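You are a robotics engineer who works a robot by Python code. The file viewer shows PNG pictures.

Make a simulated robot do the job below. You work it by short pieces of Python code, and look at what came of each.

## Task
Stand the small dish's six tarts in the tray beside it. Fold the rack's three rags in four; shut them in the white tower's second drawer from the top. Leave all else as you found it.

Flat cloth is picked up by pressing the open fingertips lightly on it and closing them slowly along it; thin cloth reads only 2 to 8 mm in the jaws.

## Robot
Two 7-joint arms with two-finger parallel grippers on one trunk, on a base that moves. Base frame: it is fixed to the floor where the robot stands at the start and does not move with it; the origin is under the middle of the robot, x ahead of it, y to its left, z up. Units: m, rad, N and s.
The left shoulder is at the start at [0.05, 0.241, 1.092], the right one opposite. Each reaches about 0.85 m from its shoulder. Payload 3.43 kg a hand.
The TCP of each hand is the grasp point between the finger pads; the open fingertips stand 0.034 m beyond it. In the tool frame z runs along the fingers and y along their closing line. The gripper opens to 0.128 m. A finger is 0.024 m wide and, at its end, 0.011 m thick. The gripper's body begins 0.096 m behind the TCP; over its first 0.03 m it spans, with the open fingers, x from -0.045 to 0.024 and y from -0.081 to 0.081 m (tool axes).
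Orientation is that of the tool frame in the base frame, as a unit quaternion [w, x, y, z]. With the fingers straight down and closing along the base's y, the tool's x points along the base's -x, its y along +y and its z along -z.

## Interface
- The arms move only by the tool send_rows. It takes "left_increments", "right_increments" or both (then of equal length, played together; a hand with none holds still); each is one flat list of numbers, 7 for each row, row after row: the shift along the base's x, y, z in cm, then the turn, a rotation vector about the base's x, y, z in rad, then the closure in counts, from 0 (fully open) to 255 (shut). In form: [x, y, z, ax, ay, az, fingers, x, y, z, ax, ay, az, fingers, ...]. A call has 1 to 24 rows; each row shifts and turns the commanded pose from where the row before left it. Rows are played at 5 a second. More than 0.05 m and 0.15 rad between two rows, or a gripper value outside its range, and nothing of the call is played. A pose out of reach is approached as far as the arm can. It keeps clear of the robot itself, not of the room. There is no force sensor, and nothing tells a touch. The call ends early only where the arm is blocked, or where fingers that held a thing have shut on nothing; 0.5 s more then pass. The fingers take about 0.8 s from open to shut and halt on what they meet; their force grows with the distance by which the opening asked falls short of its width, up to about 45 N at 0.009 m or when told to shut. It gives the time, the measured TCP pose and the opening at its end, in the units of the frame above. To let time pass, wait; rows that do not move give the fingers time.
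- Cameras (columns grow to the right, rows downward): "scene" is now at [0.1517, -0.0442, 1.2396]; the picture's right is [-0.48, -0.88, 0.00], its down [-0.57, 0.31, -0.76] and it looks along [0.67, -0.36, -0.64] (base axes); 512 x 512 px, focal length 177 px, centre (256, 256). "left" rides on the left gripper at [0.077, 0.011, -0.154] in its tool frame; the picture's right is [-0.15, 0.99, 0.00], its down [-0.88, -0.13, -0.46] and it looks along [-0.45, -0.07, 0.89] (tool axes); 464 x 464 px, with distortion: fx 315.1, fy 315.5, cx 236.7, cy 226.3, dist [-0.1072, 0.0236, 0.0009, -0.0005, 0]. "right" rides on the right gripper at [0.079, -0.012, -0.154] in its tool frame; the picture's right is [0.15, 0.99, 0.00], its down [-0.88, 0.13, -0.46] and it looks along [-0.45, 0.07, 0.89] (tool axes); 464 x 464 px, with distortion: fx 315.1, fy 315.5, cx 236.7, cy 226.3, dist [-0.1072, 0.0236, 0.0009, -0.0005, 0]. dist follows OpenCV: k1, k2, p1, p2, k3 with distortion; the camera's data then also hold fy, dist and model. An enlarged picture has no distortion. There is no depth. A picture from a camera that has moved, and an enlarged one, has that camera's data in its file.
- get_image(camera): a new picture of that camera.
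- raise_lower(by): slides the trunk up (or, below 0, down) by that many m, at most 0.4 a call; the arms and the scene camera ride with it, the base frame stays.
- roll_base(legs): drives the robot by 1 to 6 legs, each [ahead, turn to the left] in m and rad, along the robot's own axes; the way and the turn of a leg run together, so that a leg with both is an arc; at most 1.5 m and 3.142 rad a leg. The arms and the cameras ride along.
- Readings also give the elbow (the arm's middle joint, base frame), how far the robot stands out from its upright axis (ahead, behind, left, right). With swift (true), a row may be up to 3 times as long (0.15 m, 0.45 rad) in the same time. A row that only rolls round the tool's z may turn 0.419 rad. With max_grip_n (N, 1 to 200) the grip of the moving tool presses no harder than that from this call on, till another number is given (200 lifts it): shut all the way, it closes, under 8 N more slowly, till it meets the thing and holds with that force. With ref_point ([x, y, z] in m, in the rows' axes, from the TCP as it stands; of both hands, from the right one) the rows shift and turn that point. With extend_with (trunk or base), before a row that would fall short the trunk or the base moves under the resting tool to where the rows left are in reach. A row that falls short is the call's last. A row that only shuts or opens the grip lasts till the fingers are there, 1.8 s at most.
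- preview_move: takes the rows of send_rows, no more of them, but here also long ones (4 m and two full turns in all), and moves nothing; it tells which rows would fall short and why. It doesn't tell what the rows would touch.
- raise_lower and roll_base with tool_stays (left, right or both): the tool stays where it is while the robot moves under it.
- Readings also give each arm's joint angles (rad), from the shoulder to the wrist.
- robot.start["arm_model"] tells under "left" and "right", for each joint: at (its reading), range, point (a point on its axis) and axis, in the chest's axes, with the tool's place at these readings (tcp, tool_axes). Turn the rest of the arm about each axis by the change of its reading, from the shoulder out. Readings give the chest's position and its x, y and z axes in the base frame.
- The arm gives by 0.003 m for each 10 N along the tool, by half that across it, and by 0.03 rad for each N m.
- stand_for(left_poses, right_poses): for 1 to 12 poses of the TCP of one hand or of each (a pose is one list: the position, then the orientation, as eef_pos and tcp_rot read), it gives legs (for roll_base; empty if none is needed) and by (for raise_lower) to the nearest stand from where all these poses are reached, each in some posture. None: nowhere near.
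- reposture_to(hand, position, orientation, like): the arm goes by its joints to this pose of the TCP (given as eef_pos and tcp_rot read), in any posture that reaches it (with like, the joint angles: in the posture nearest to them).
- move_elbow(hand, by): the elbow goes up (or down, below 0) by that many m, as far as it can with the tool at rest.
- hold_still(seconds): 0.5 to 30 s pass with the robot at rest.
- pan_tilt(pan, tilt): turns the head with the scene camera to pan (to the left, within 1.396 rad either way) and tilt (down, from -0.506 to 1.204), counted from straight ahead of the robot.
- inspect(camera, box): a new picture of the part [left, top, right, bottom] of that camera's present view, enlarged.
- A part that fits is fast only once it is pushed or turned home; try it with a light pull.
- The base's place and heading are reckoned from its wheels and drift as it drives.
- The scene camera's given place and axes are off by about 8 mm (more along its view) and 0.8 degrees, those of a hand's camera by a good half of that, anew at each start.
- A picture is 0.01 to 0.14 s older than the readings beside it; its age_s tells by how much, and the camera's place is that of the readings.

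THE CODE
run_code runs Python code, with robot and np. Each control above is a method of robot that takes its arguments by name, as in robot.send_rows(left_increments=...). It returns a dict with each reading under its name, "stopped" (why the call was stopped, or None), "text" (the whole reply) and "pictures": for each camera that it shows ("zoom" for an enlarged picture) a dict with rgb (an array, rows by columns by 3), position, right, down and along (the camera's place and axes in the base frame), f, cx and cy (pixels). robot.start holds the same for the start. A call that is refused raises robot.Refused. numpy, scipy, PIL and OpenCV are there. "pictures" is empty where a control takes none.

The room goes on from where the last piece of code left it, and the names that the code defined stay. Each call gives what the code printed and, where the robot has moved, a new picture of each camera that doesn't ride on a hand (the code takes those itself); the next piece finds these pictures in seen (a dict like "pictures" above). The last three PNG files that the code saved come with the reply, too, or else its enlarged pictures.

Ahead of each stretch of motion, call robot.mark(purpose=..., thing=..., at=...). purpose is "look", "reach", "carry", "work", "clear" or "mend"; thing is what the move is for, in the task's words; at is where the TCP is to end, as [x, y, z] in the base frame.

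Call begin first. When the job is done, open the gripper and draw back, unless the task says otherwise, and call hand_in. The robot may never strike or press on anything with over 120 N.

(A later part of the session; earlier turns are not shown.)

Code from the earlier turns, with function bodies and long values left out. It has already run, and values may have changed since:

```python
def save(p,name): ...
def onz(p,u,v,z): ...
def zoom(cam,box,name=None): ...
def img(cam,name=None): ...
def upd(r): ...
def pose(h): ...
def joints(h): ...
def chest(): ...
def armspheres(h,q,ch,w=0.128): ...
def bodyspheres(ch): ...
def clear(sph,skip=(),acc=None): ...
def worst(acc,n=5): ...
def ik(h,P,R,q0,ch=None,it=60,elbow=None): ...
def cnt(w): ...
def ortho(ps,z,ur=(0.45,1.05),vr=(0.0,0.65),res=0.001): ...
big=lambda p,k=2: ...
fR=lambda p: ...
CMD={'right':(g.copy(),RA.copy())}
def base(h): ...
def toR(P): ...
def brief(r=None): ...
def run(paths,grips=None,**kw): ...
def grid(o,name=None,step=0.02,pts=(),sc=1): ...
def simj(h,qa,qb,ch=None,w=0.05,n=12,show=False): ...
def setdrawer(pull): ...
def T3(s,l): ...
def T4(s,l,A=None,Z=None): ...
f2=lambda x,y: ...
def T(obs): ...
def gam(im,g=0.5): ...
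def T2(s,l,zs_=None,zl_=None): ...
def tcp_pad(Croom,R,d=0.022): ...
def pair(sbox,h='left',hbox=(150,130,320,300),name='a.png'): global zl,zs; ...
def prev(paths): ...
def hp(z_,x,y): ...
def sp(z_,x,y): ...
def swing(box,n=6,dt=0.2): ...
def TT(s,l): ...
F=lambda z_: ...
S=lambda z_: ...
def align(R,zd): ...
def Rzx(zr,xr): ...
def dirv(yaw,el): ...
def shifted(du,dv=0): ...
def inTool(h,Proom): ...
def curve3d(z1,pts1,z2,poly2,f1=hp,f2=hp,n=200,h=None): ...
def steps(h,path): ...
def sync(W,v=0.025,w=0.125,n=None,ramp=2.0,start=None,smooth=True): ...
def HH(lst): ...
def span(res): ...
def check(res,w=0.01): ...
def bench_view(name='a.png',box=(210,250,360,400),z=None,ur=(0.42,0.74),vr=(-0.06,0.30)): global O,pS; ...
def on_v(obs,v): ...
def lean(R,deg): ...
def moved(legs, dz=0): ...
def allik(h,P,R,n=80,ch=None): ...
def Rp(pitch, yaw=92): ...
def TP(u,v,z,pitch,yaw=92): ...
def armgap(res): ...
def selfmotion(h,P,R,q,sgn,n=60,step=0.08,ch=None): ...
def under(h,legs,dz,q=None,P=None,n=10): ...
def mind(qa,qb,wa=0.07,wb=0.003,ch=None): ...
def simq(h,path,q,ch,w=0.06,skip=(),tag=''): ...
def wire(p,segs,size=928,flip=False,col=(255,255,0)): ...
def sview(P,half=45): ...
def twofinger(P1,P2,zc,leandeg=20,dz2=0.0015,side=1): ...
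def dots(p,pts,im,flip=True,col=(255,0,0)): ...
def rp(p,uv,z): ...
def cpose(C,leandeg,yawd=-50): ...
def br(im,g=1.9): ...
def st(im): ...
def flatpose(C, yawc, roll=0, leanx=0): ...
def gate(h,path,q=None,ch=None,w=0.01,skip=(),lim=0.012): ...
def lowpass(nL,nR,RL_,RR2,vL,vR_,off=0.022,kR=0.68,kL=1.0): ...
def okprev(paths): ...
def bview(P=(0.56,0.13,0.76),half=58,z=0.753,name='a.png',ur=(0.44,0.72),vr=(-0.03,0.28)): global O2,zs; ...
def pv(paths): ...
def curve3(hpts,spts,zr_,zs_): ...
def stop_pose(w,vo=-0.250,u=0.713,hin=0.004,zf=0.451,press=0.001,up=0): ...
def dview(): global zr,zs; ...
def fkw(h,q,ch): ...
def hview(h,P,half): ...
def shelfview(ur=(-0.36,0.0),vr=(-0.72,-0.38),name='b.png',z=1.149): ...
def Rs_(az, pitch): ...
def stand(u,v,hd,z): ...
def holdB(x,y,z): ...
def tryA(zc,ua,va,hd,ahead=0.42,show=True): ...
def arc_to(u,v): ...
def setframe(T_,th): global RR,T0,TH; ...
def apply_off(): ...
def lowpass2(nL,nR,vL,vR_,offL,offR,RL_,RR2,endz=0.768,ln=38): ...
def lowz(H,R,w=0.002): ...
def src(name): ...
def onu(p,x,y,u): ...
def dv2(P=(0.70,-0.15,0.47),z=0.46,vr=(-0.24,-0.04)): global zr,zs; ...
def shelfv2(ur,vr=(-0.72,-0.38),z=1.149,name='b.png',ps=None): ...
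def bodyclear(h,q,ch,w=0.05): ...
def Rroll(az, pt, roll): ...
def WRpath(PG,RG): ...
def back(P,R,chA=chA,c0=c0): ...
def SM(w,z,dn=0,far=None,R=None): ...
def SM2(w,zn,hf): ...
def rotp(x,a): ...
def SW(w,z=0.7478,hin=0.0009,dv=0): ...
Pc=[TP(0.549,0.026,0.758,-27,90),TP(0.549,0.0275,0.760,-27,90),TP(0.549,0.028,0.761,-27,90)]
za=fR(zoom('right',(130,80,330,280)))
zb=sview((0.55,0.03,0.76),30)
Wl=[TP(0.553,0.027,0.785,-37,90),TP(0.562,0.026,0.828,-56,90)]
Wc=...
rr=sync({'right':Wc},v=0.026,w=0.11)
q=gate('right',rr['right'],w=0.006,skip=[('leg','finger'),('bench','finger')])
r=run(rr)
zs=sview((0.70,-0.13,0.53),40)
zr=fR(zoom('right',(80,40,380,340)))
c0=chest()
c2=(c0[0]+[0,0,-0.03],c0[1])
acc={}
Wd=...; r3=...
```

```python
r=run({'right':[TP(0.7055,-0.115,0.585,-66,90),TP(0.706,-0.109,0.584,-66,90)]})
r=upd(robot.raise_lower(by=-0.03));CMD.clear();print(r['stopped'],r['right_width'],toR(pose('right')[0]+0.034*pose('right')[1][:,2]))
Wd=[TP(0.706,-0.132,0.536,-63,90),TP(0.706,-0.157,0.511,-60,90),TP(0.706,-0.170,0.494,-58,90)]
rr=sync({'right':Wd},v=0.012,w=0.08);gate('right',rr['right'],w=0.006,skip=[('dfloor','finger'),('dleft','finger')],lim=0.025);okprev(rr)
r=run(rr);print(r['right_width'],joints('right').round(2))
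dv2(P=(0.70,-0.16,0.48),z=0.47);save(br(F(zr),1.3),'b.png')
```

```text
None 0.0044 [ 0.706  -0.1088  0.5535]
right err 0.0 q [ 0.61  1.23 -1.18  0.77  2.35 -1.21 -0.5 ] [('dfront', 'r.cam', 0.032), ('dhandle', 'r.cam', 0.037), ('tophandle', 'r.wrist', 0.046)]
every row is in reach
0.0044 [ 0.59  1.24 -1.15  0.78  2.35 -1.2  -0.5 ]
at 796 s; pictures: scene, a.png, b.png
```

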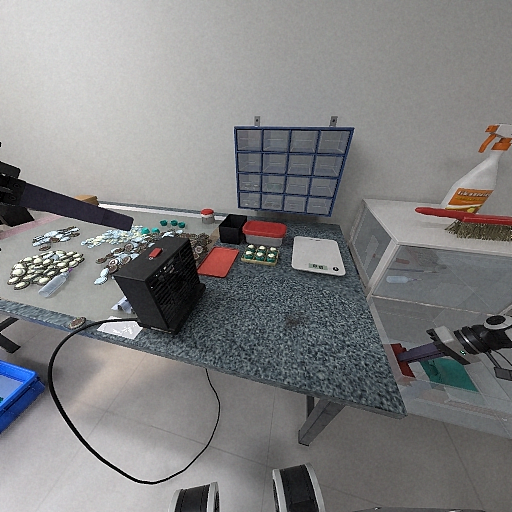

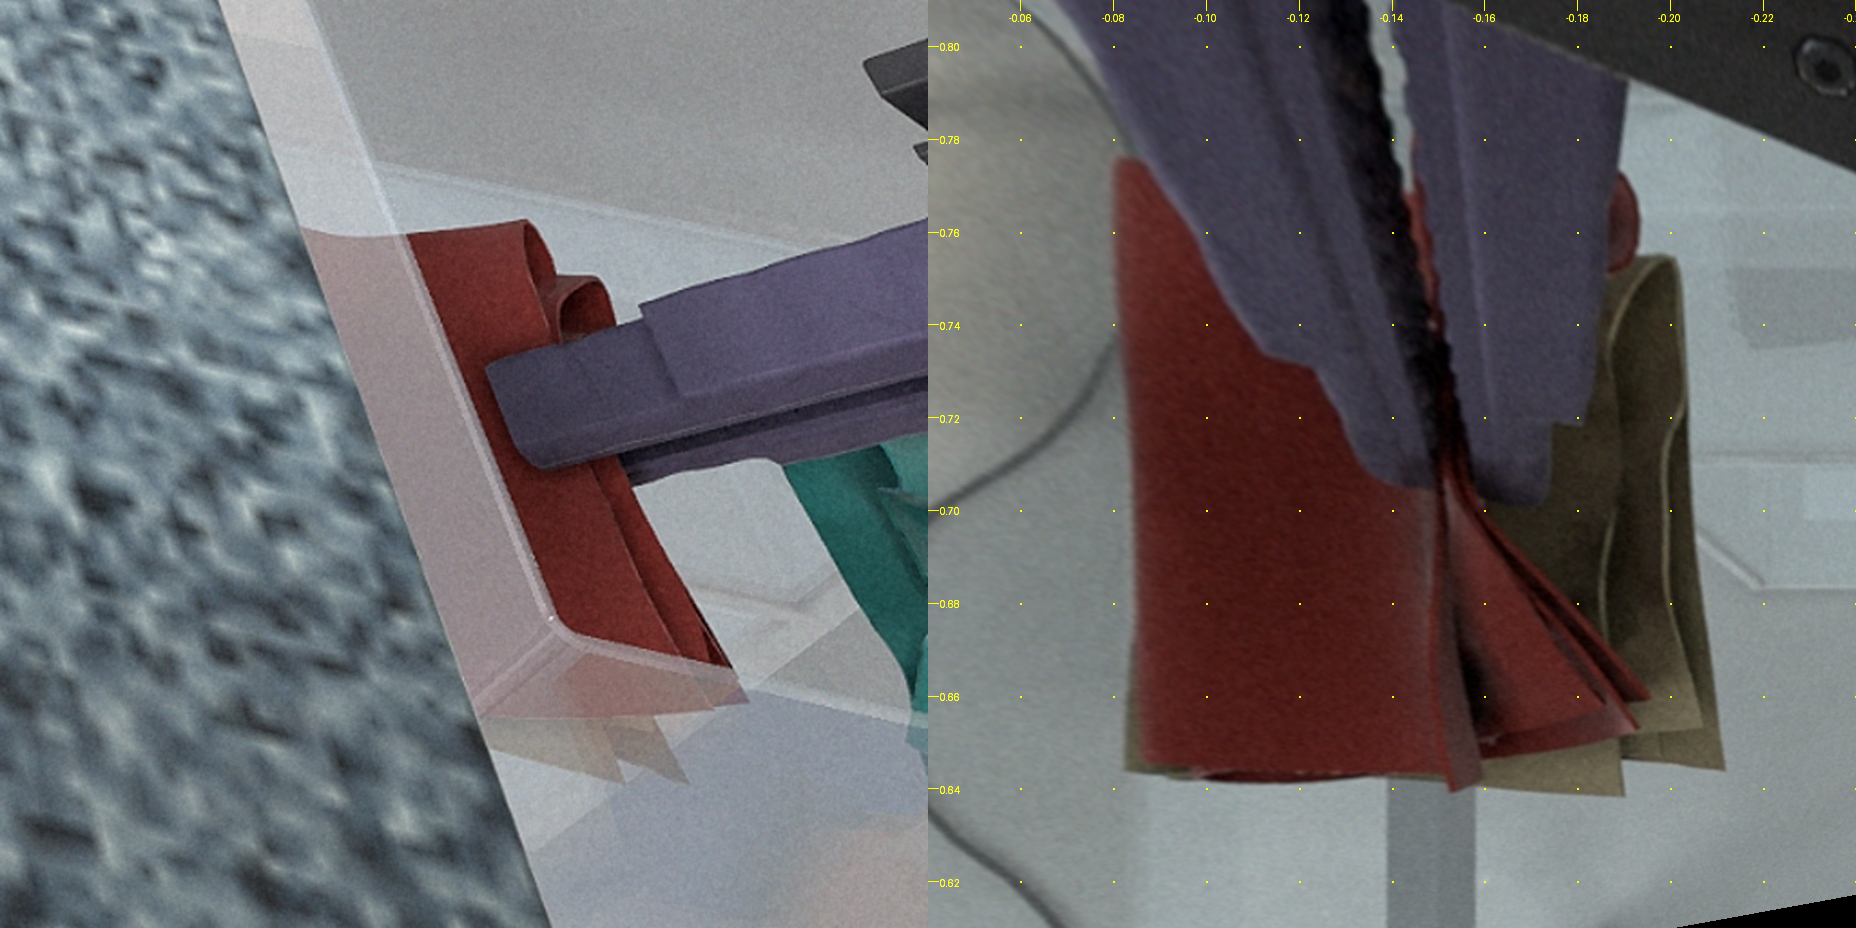

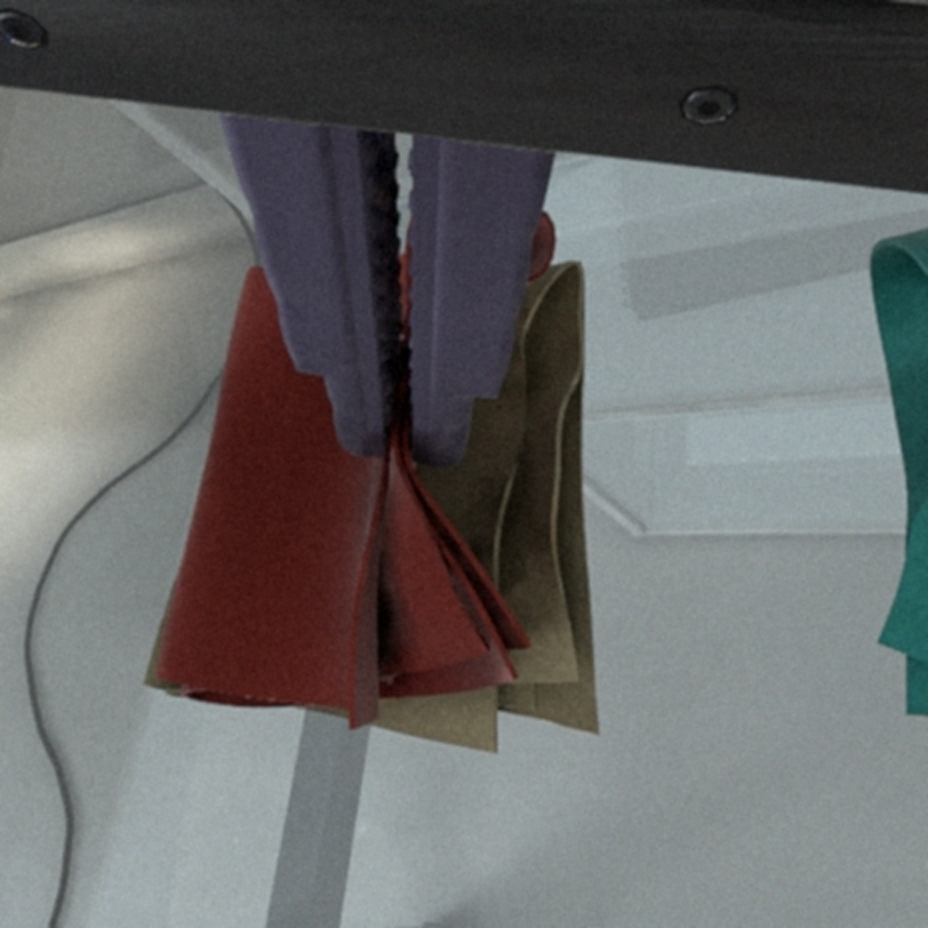

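```python
Wd=[TP(0.706,-0.177,0.484,-56,90)]
rr=sync({'right':Wd},v=0.007,w=0.06);gate('right',rr['right'],w=0.006,skip=[('dfloor','finger')],lim=0.025);okprev(rr)
r=run(rr);za=fR(zoom('right',(70,30,370,330)))
robot.mark(purpose='clear',thing='folded red rag',at=[float(x) for x in TP(0.705,-0.22,0.585,-84,90)[0]])
P=[TP(0.706,v,z,p,90) for v,z,p in [(-0.177,0.484,-56),(-0.179,0.485,-56),(-0.183,0.487,-57),(-0.192,0.491,-59),(-0.205,0.499,-63),(-0.218,0.512,-68),(-0.225,0.532,-73),(-0.226,0.558,-79),(-0.222,0.585,-84)]]
gate('right',P,w=0.03,skip=[('dfloor','finger')],lim=0.02);okprev({'right':P})
r=run({'right':P},{'right':[cnt(0.03)]*len(P)});print(r['right_width'],r['stopped'])
zs=sview((0.70,-0.23,0.46),48);zr=fR(zoom('right',(60,0,400,340)))
O1=ortho([zr],0.468,ur=(0.59,0.83),vr=(-0.29,-0.05),res=0.24/928)
save(br(np.hstack([S(zs),grid(O1)]),1.3),'a.png');save(br(np.hstack([F(za),F(zr)]),1.3),'b.png')
```

```text
right err 0.0 q [ 0.61  1.15 -1.14  0.59  2.36 -1.3  -0.59] [('dfront', 'r.cam', 0.032), ('dhandle', 'r.cam', 0.037), ('dright', 'r.wrist', 0.049)]
every row is in reach
right err 0.0 q [ 0.83  1.53 -1.2   1.35  1.74 -1.19  0.11] [('dfront', 'r.cam', 0.032), ('dhandle', 'r.cam', 0.037), ('tophandle', 'r.wrist', 0.039)]
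every row is in reach
0.0296 None
at 799 s; pictures: scene, a.png, b.png
```

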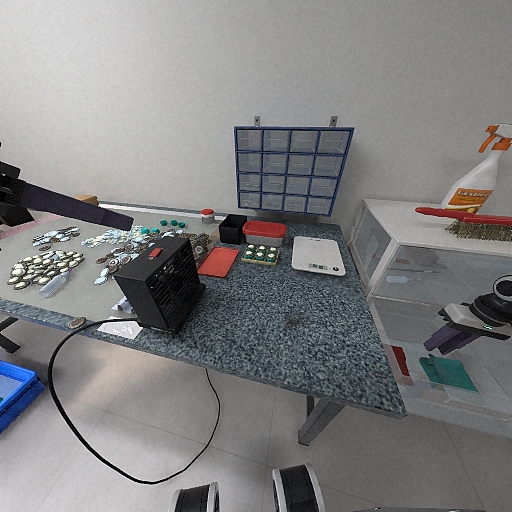

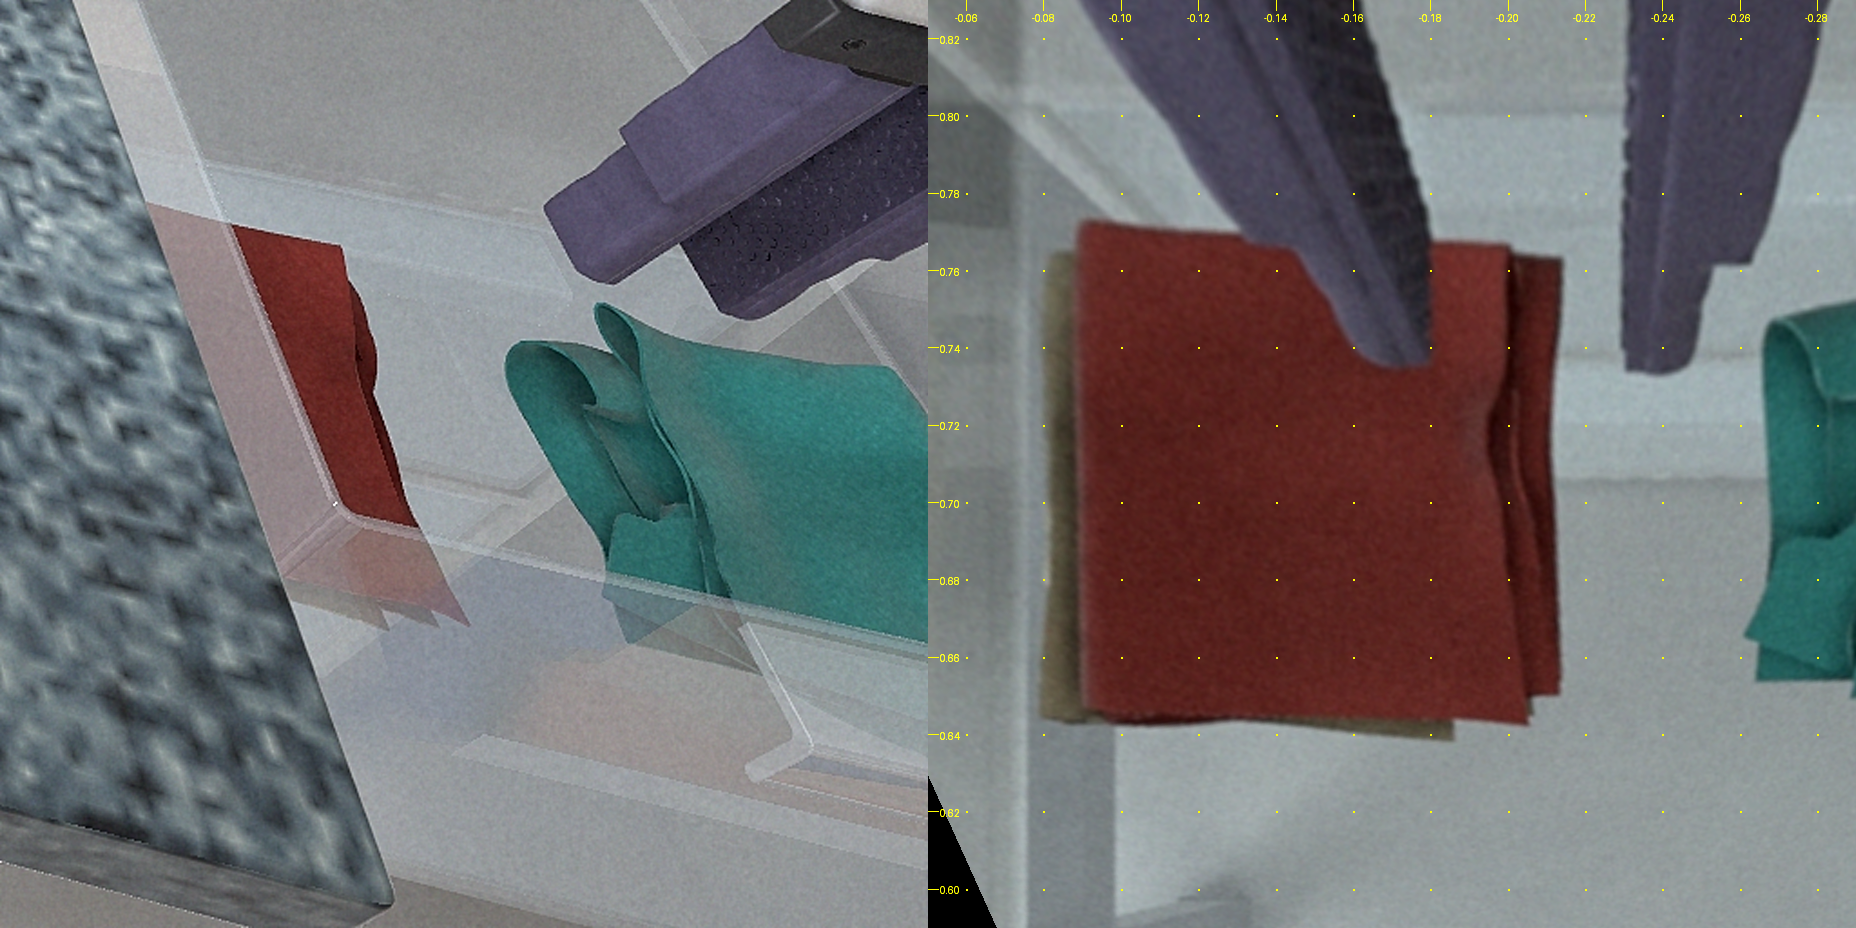

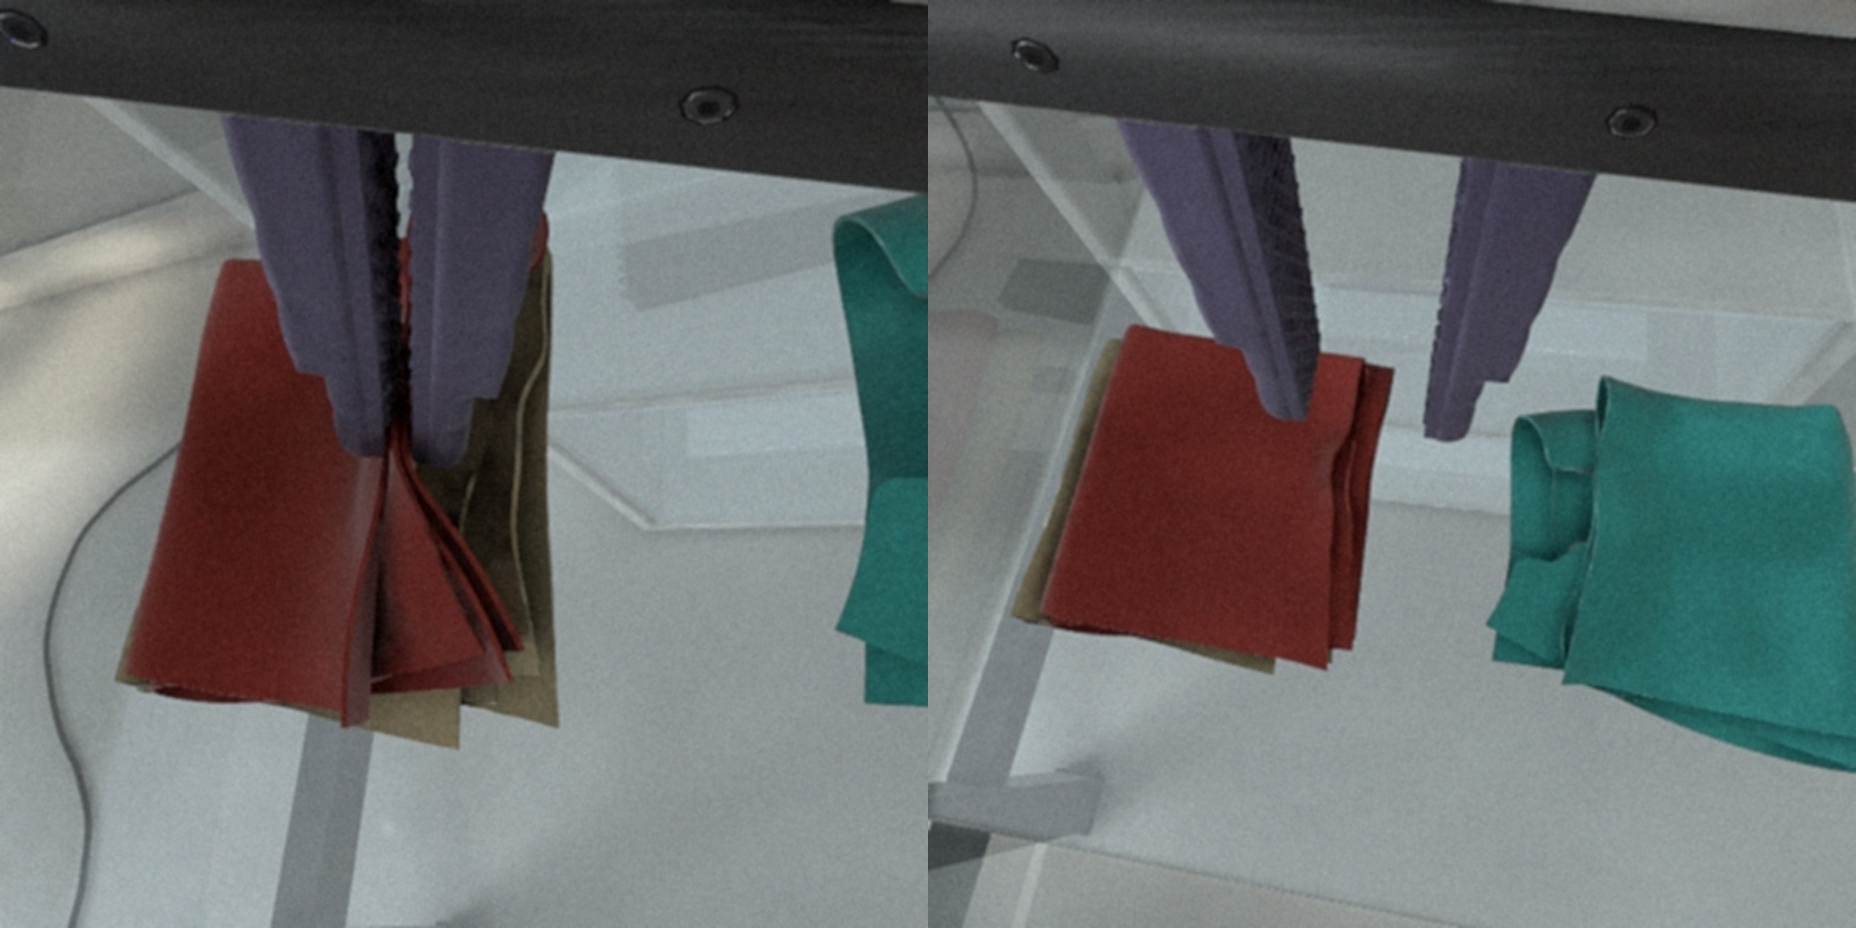

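```python
zr=hview('right',(0.70,-0.335,0.46),80);zs=sview((0.70,-0.335,0.46),34)
O1=ortho([zr],0.462,ur=(0.60,0.80),vr=(-0.44,-0.24),res=0.2/928)
save(br(np.hstack([S(zs),F(zr)]),1.4),'a.png');save(br(grid(O1),1.4),'b.png')
```

```text
at 799 s; pictures: a.png, b.png
```

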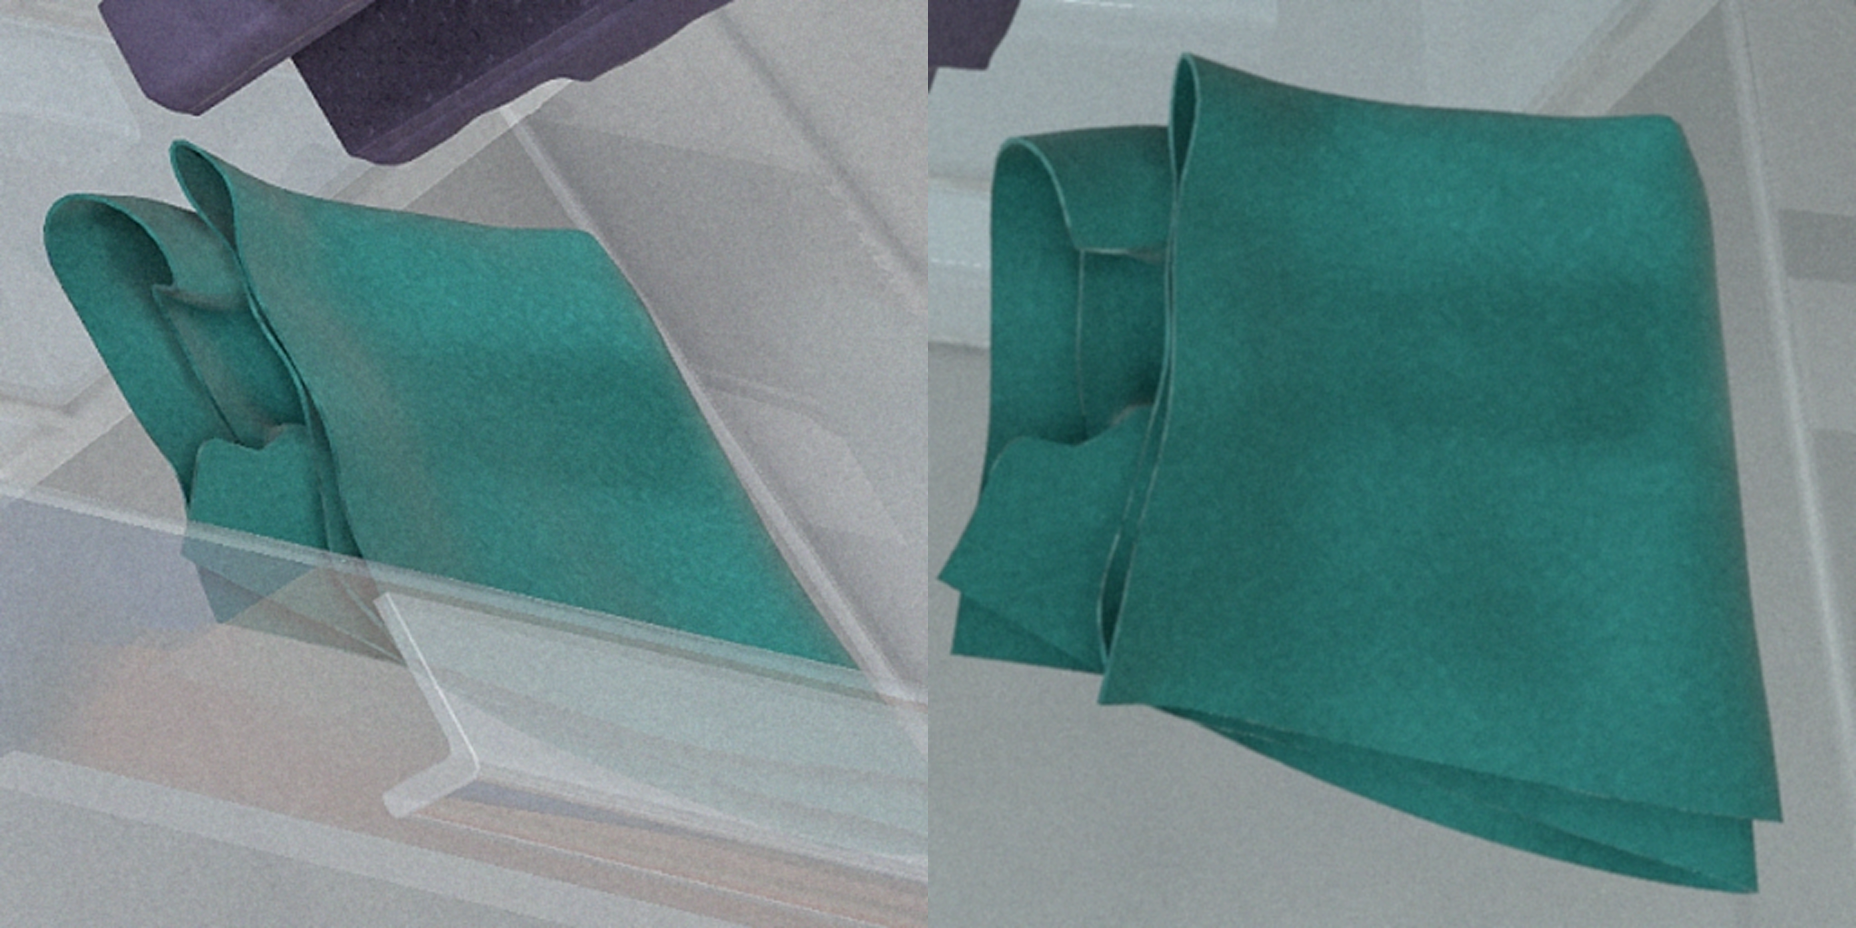

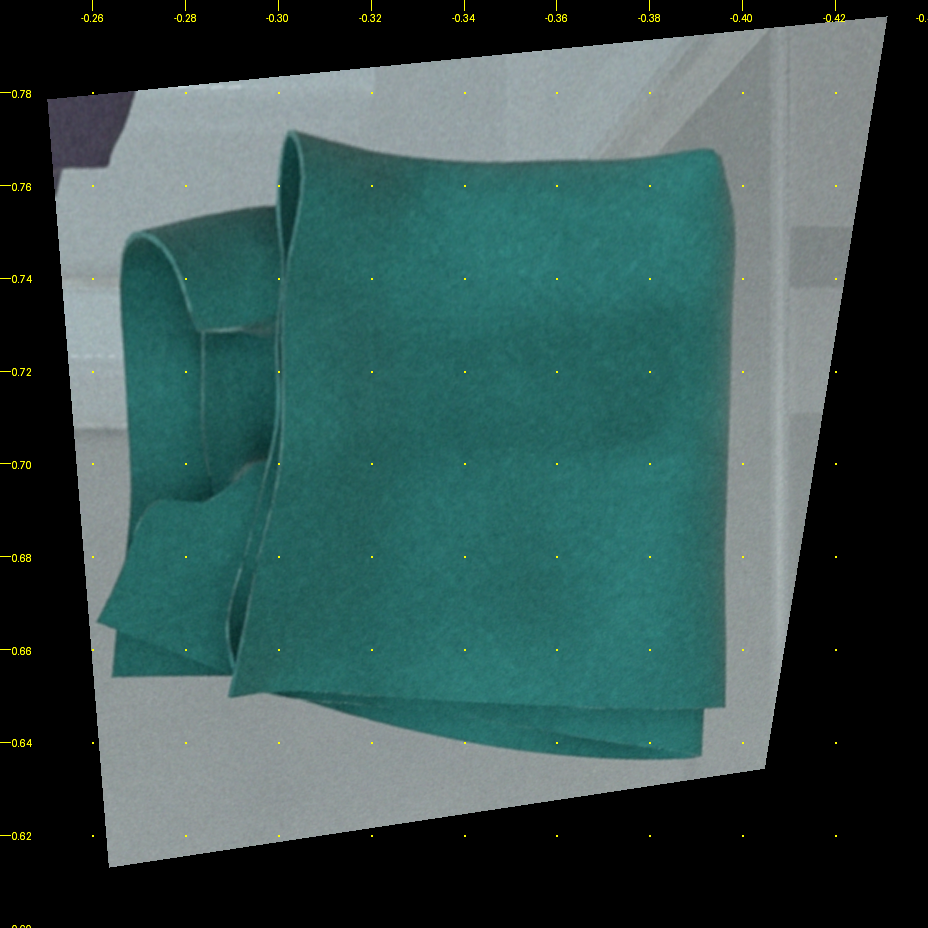

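```python
for nm,a,b in [('top tube',(178,142),(1186,54)),('low tube',(66,197),(1012,141)),('low outer corner',(217,622),(952,652)),('low inner corner',(182,555),(938,578)),('far spine',(590,234),(1675,122))]:
    print(nm,T([sp(zs,*a),hp(zr,b[0]-928,b[1])]))
curve3([(1100,702),(1130,565),(1160,430),(1173,250)],[(237,215),(262,300),(300,385),(330,460),(350,530),(385,600),(410,650)],zr,zs)
zs2=sview((0.66,-0.29,0.465),14);zr2=hview('right',(0.66,-0.29,0.465),30);save(br(np.hstack([S(zs2),F(zr2)]),1.5),'a.png')
```

```text
top tube (array([ 0.77 , -0.302,  0.467]), array([0.0006, 0.0006]))
low tube (array([ 0.75 , -0.269,  0.462]), array([0.0009, 0.0009]))
low outer corner (array([ 0.656, -0.265,  0.448]), array([0.0006, 0.0006]))
low inner corner (array([ 0.668, -0.261,  0.452]), array([0.0007, 0.0007]))
far spine (array([ 0.762, -0.389,  0.473]), array([0.001, 0.001]))
(1100, 702) [410. 650.] (array([ 0.649, -0.289,  0.47 ]), array([0.0001, 0.0001]))
(1130, 565) [362. 554.] (array([ 0.672, -0.294,  0.464]), array([0.0001, 0.0001]))
(1160, 430) [325. 448.] (array([ 0.696, -0.299,  0.465]), array([0.0001, 0.0001]))
(1173, 250) [264. 305.] (array([ 0.728, -0.3  ,  0.468]), array([0.0001, 0.0001]))
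at 799 s; pictures: a.png
```

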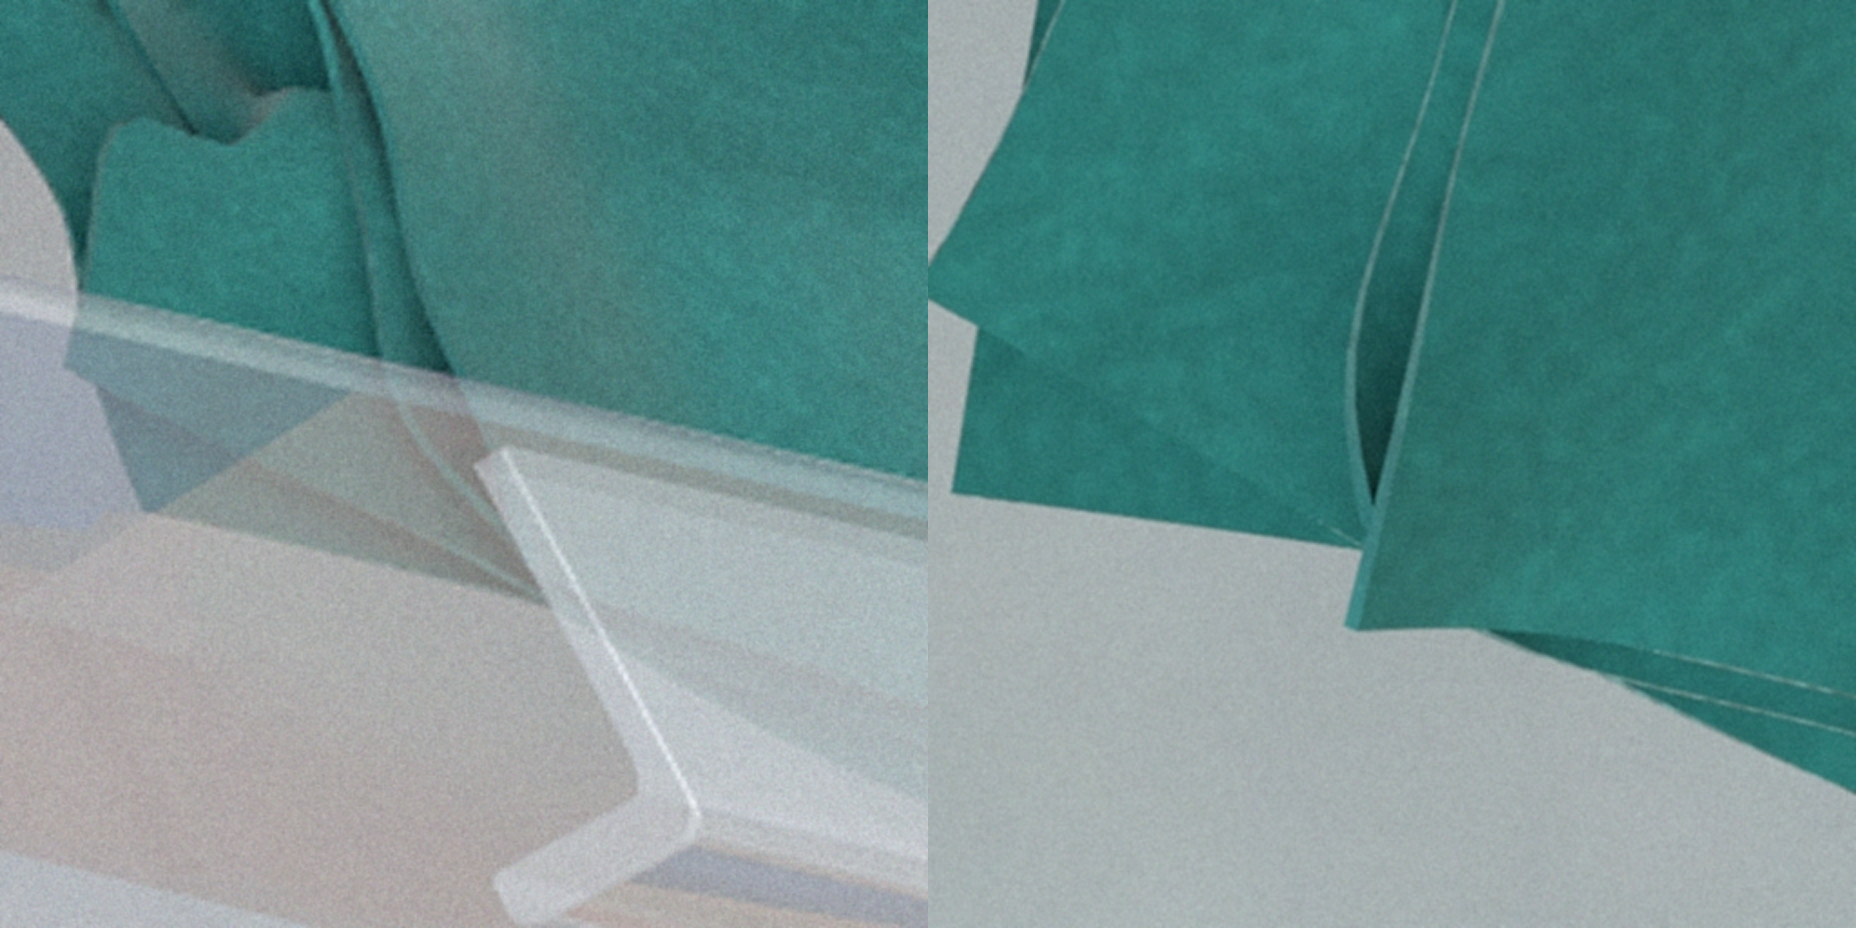

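```python
ut=0.713
W=[TP(0.709,-0.27,0.555,-91,90),TP(ut,-0.306,0.505,-93,90),TP(ut,-0.3125,0.474,-91,90)]
rr=sync({'right':W},v=0.02,w=0.08,ramp=3);gate('right',rr['right'],w=0.04,skip=[('dfloor','finger')],lim=0.012);okprev(rr)
r3=sync({'right':[TP(ut,-0.3135,0.454,-90.5,90),TP(ut,-0.329,0.455,-90.5,90),TP(ut,-0.30,0.50,-90,90)]},start={'right':W[-1]},v=0.01)
q=joints('right')
for x in rr['right']: q=ik('right',*x,q,chest())[0]
simq('right',r3['right'],q,chest(),0.02,skip=[('dfloor','finger')]);print(src('armspheres'))
```

```text
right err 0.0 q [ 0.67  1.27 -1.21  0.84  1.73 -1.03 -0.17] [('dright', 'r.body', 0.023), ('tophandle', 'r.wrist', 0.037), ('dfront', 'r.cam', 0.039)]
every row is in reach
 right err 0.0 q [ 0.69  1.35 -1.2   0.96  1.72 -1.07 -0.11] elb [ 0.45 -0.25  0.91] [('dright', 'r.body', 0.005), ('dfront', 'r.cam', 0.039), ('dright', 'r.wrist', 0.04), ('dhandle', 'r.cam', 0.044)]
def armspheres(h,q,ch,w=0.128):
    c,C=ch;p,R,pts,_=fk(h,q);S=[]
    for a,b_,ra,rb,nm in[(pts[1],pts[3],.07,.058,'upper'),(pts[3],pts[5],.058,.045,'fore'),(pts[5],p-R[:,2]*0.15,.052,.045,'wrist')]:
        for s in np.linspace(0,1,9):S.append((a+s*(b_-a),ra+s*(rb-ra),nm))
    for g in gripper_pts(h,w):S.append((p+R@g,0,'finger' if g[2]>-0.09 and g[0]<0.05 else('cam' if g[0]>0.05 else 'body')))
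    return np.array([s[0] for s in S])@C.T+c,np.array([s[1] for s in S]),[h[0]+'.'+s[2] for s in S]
at 799 s; pictures: scene
```

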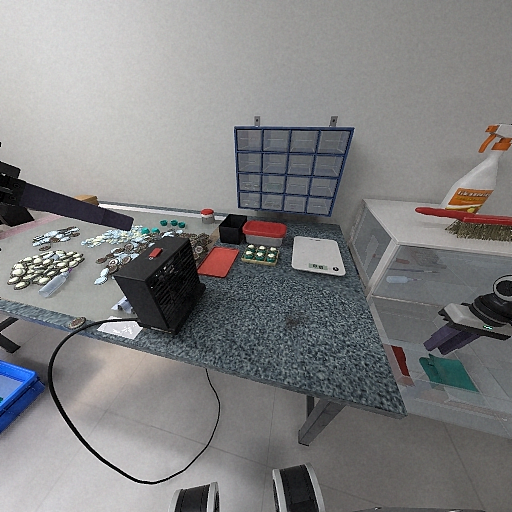

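```python
robot.mark(purpose='mend',thing='teal rag: lay the upper half level with the lower',at=[float(x) for x in TP(ut,-0.3135,0.455,-90.5,90)[0]])
r=run(rr,{'right':cnt(0.04)},max_grip_n=20);print(r['right_width'],joints('right').round(2))
def dv3(z=0.46,vr=(-0.40,-0.22),ur=(0.62,0.80)):
    global zs,zr
    zs=sview((0.70,-0.31,0.465),26);zr=fR(zoom('right',(110,50,370,310)))
    save(br(np.hstack([S(zs),F(zr)]),1.5),'a.png')
    O1=ortho([zr],z,ur=ur,vr=vr,res=(vr[1]-vr[0])/928);save(br(grid(O1),1.5),'b.png')
dv3()
```

```text
0.0394 [ 0.7   1.28 -1.27  0.85  1.75 -1.02 -0.16]
at 802 s; pictures: scene, a.png, b.png
```

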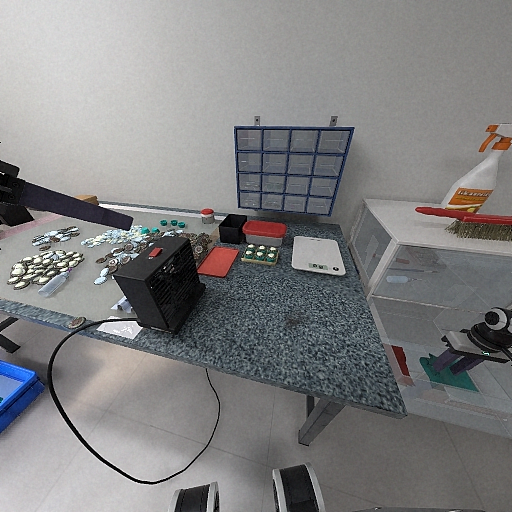

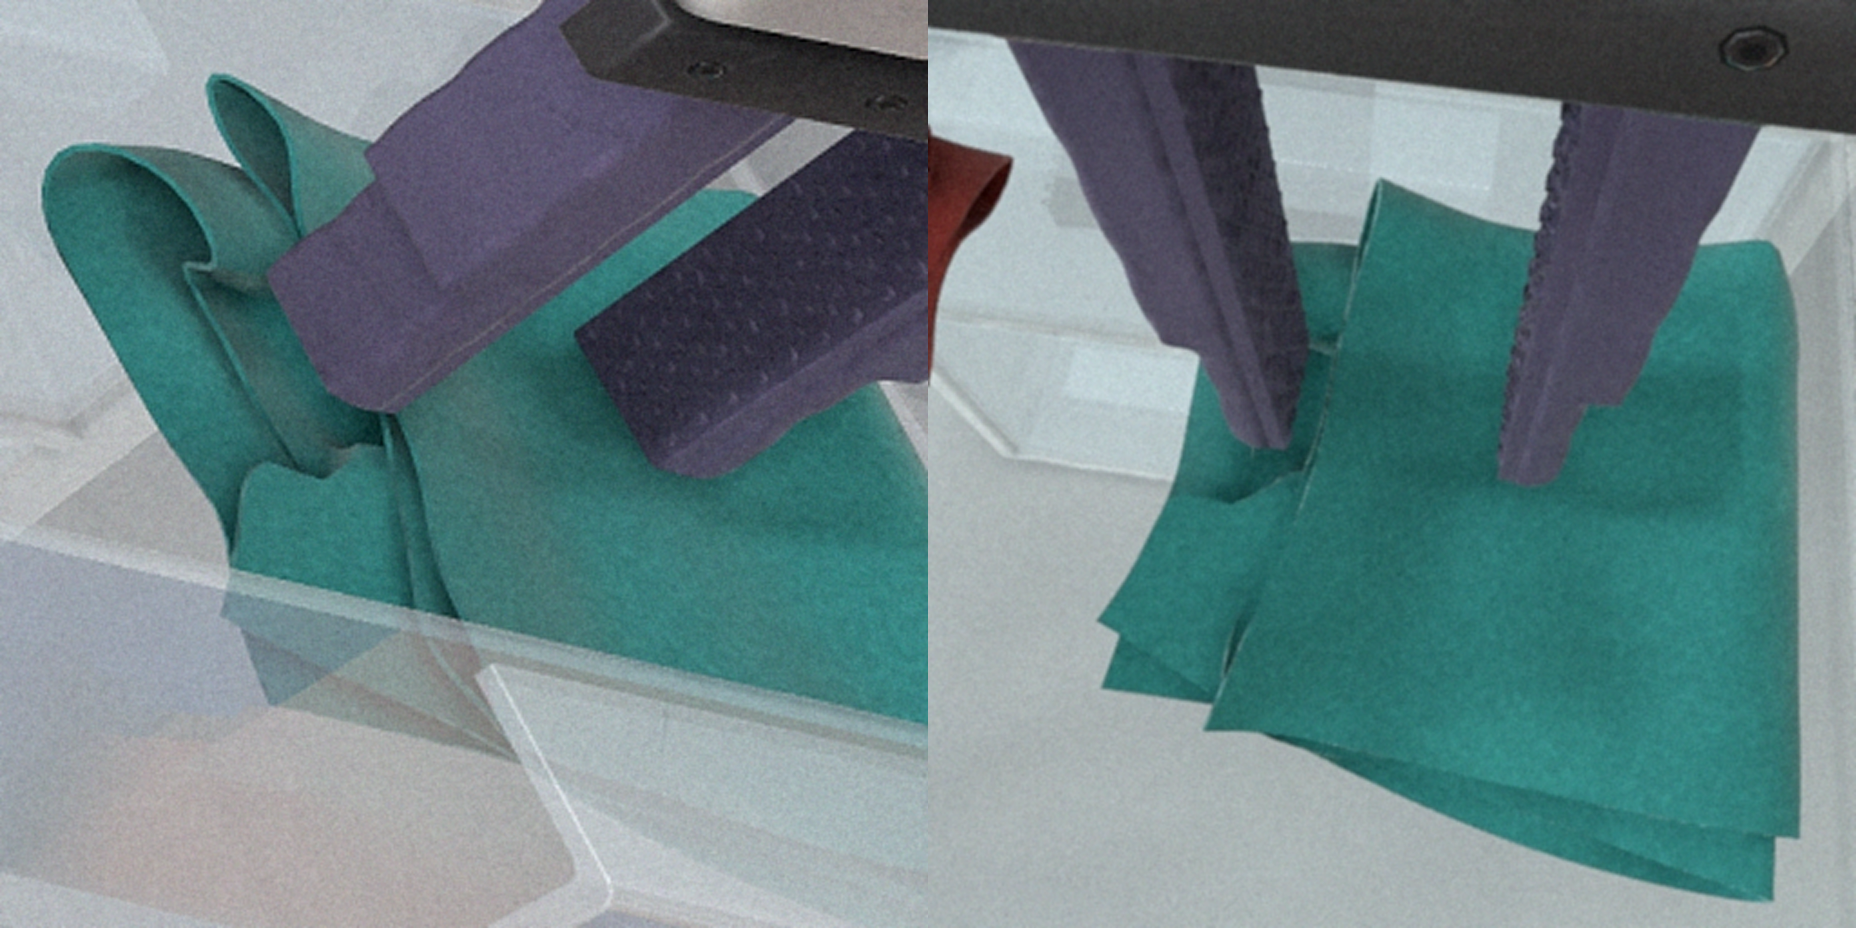

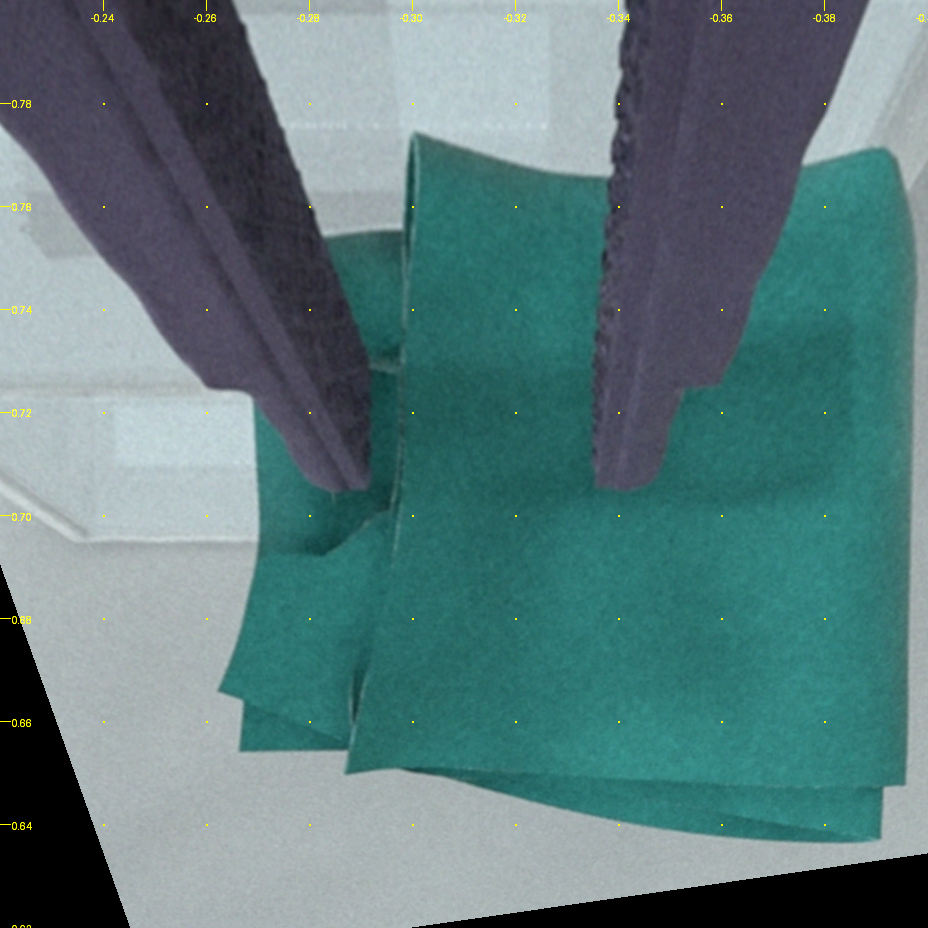

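```python
for n in ['TP','sync','gate','run','dv3','dv2','tcp_pad','lean','hands','br','brief','bview','hview']:
    try:
        print(src(n) if isinstance(src(n),str) else '')
    except Exception as e:
        print(n,'ERR',e)
```

```text
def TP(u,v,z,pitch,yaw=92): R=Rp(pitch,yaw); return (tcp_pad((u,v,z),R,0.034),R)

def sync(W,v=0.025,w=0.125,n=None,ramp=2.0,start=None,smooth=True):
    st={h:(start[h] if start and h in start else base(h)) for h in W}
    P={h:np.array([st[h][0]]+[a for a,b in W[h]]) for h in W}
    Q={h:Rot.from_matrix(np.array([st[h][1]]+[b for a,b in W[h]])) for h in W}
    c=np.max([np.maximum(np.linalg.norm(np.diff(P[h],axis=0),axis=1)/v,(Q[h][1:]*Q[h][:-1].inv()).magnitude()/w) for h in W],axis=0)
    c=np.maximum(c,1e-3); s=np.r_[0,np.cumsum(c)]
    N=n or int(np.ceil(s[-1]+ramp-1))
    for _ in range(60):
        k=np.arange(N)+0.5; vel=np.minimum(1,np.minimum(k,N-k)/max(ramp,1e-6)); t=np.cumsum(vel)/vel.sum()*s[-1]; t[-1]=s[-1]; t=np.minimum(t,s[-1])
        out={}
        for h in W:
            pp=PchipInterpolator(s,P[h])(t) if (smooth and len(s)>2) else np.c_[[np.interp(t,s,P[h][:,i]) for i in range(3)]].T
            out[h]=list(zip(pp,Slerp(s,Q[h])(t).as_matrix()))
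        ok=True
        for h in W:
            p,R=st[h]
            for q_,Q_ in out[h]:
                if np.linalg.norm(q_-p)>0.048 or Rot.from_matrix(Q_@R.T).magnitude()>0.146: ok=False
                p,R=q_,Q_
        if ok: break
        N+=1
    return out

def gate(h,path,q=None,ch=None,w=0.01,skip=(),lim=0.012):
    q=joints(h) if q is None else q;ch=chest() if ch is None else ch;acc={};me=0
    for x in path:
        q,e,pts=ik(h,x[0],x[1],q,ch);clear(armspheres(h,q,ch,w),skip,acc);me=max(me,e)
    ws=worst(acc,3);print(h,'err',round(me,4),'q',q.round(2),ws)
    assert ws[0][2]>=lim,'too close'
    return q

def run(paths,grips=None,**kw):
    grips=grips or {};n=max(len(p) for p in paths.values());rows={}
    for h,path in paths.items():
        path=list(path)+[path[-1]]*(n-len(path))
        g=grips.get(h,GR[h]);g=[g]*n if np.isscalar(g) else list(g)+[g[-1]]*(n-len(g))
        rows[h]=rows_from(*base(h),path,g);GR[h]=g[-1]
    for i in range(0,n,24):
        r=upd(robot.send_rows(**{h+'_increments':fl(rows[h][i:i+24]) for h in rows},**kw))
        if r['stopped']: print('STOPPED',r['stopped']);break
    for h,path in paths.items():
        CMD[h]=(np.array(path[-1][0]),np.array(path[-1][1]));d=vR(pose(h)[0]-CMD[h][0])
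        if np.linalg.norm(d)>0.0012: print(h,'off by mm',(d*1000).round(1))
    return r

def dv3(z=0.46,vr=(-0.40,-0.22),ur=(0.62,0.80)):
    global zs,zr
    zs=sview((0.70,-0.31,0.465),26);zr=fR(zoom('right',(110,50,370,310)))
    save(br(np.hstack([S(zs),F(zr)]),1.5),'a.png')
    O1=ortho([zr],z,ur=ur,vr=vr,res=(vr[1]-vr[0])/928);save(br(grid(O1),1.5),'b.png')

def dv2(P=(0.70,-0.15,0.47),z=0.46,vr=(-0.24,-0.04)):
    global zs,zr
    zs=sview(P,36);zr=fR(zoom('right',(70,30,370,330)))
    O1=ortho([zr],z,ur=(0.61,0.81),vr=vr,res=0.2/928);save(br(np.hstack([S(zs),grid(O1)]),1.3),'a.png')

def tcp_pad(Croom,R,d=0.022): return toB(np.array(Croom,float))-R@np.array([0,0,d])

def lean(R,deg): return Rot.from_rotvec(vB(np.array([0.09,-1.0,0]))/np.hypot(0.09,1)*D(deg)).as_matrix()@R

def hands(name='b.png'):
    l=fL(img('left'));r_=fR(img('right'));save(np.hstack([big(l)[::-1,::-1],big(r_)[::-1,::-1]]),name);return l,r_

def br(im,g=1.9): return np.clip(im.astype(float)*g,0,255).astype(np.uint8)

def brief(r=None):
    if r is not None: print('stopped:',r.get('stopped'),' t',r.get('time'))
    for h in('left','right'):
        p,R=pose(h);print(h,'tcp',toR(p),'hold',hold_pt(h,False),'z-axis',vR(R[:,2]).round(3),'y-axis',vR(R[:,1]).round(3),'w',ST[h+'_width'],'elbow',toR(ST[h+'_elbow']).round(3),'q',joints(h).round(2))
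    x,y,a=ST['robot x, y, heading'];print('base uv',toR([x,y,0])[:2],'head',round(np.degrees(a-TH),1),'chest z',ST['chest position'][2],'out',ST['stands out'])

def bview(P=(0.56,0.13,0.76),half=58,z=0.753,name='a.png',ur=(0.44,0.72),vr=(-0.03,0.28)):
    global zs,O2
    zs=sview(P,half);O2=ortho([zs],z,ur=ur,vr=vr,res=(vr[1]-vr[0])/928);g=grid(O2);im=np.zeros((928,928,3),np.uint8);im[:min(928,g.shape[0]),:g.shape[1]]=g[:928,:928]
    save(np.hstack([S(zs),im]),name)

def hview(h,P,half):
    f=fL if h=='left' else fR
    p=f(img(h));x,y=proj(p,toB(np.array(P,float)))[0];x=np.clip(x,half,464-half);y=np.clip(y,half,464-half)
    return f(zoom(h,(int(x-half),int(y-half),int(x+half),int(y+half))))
at 802 s; pictures: none, as the robot has not moved
```

```python
brief()
dv3()
im=big(fR(img('right')));save(br(im,1.4),'c.png')
```

```text
left tcp [0.5197 0.5554 1.0205] hold [0.5372 0.5507 0.9938] z-axis [ 0.745 -0.2   -0.637] y-axis [ 0.258  0.966 -0.   ] w 0.0449 elbow [0.237 0.745 0.929] q [ 1.26  0.86 -0.36  2.14  1.46 -1.73  0.45]
right tcp [ 0.7124 -0.3125  0.5079] hold [ 0.7035 -0.3132  0.4769] z-axis [ 0.002 -0.022 -1.   ] y-axis [ 0.001  1.    -0.022] w 0.0394 elbow [ 0.461 -0.243  0.897] q [ 0.7   1.28 -1.27  0.85  1.75 -1.02 -0.16]
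base uv [0.1613 0.2158] head 20.4 chest z 0.9742 out [0.5, 0.28, 0.55, 0.75]
at 802 s; pictures: a.png, b.png, c.png
```

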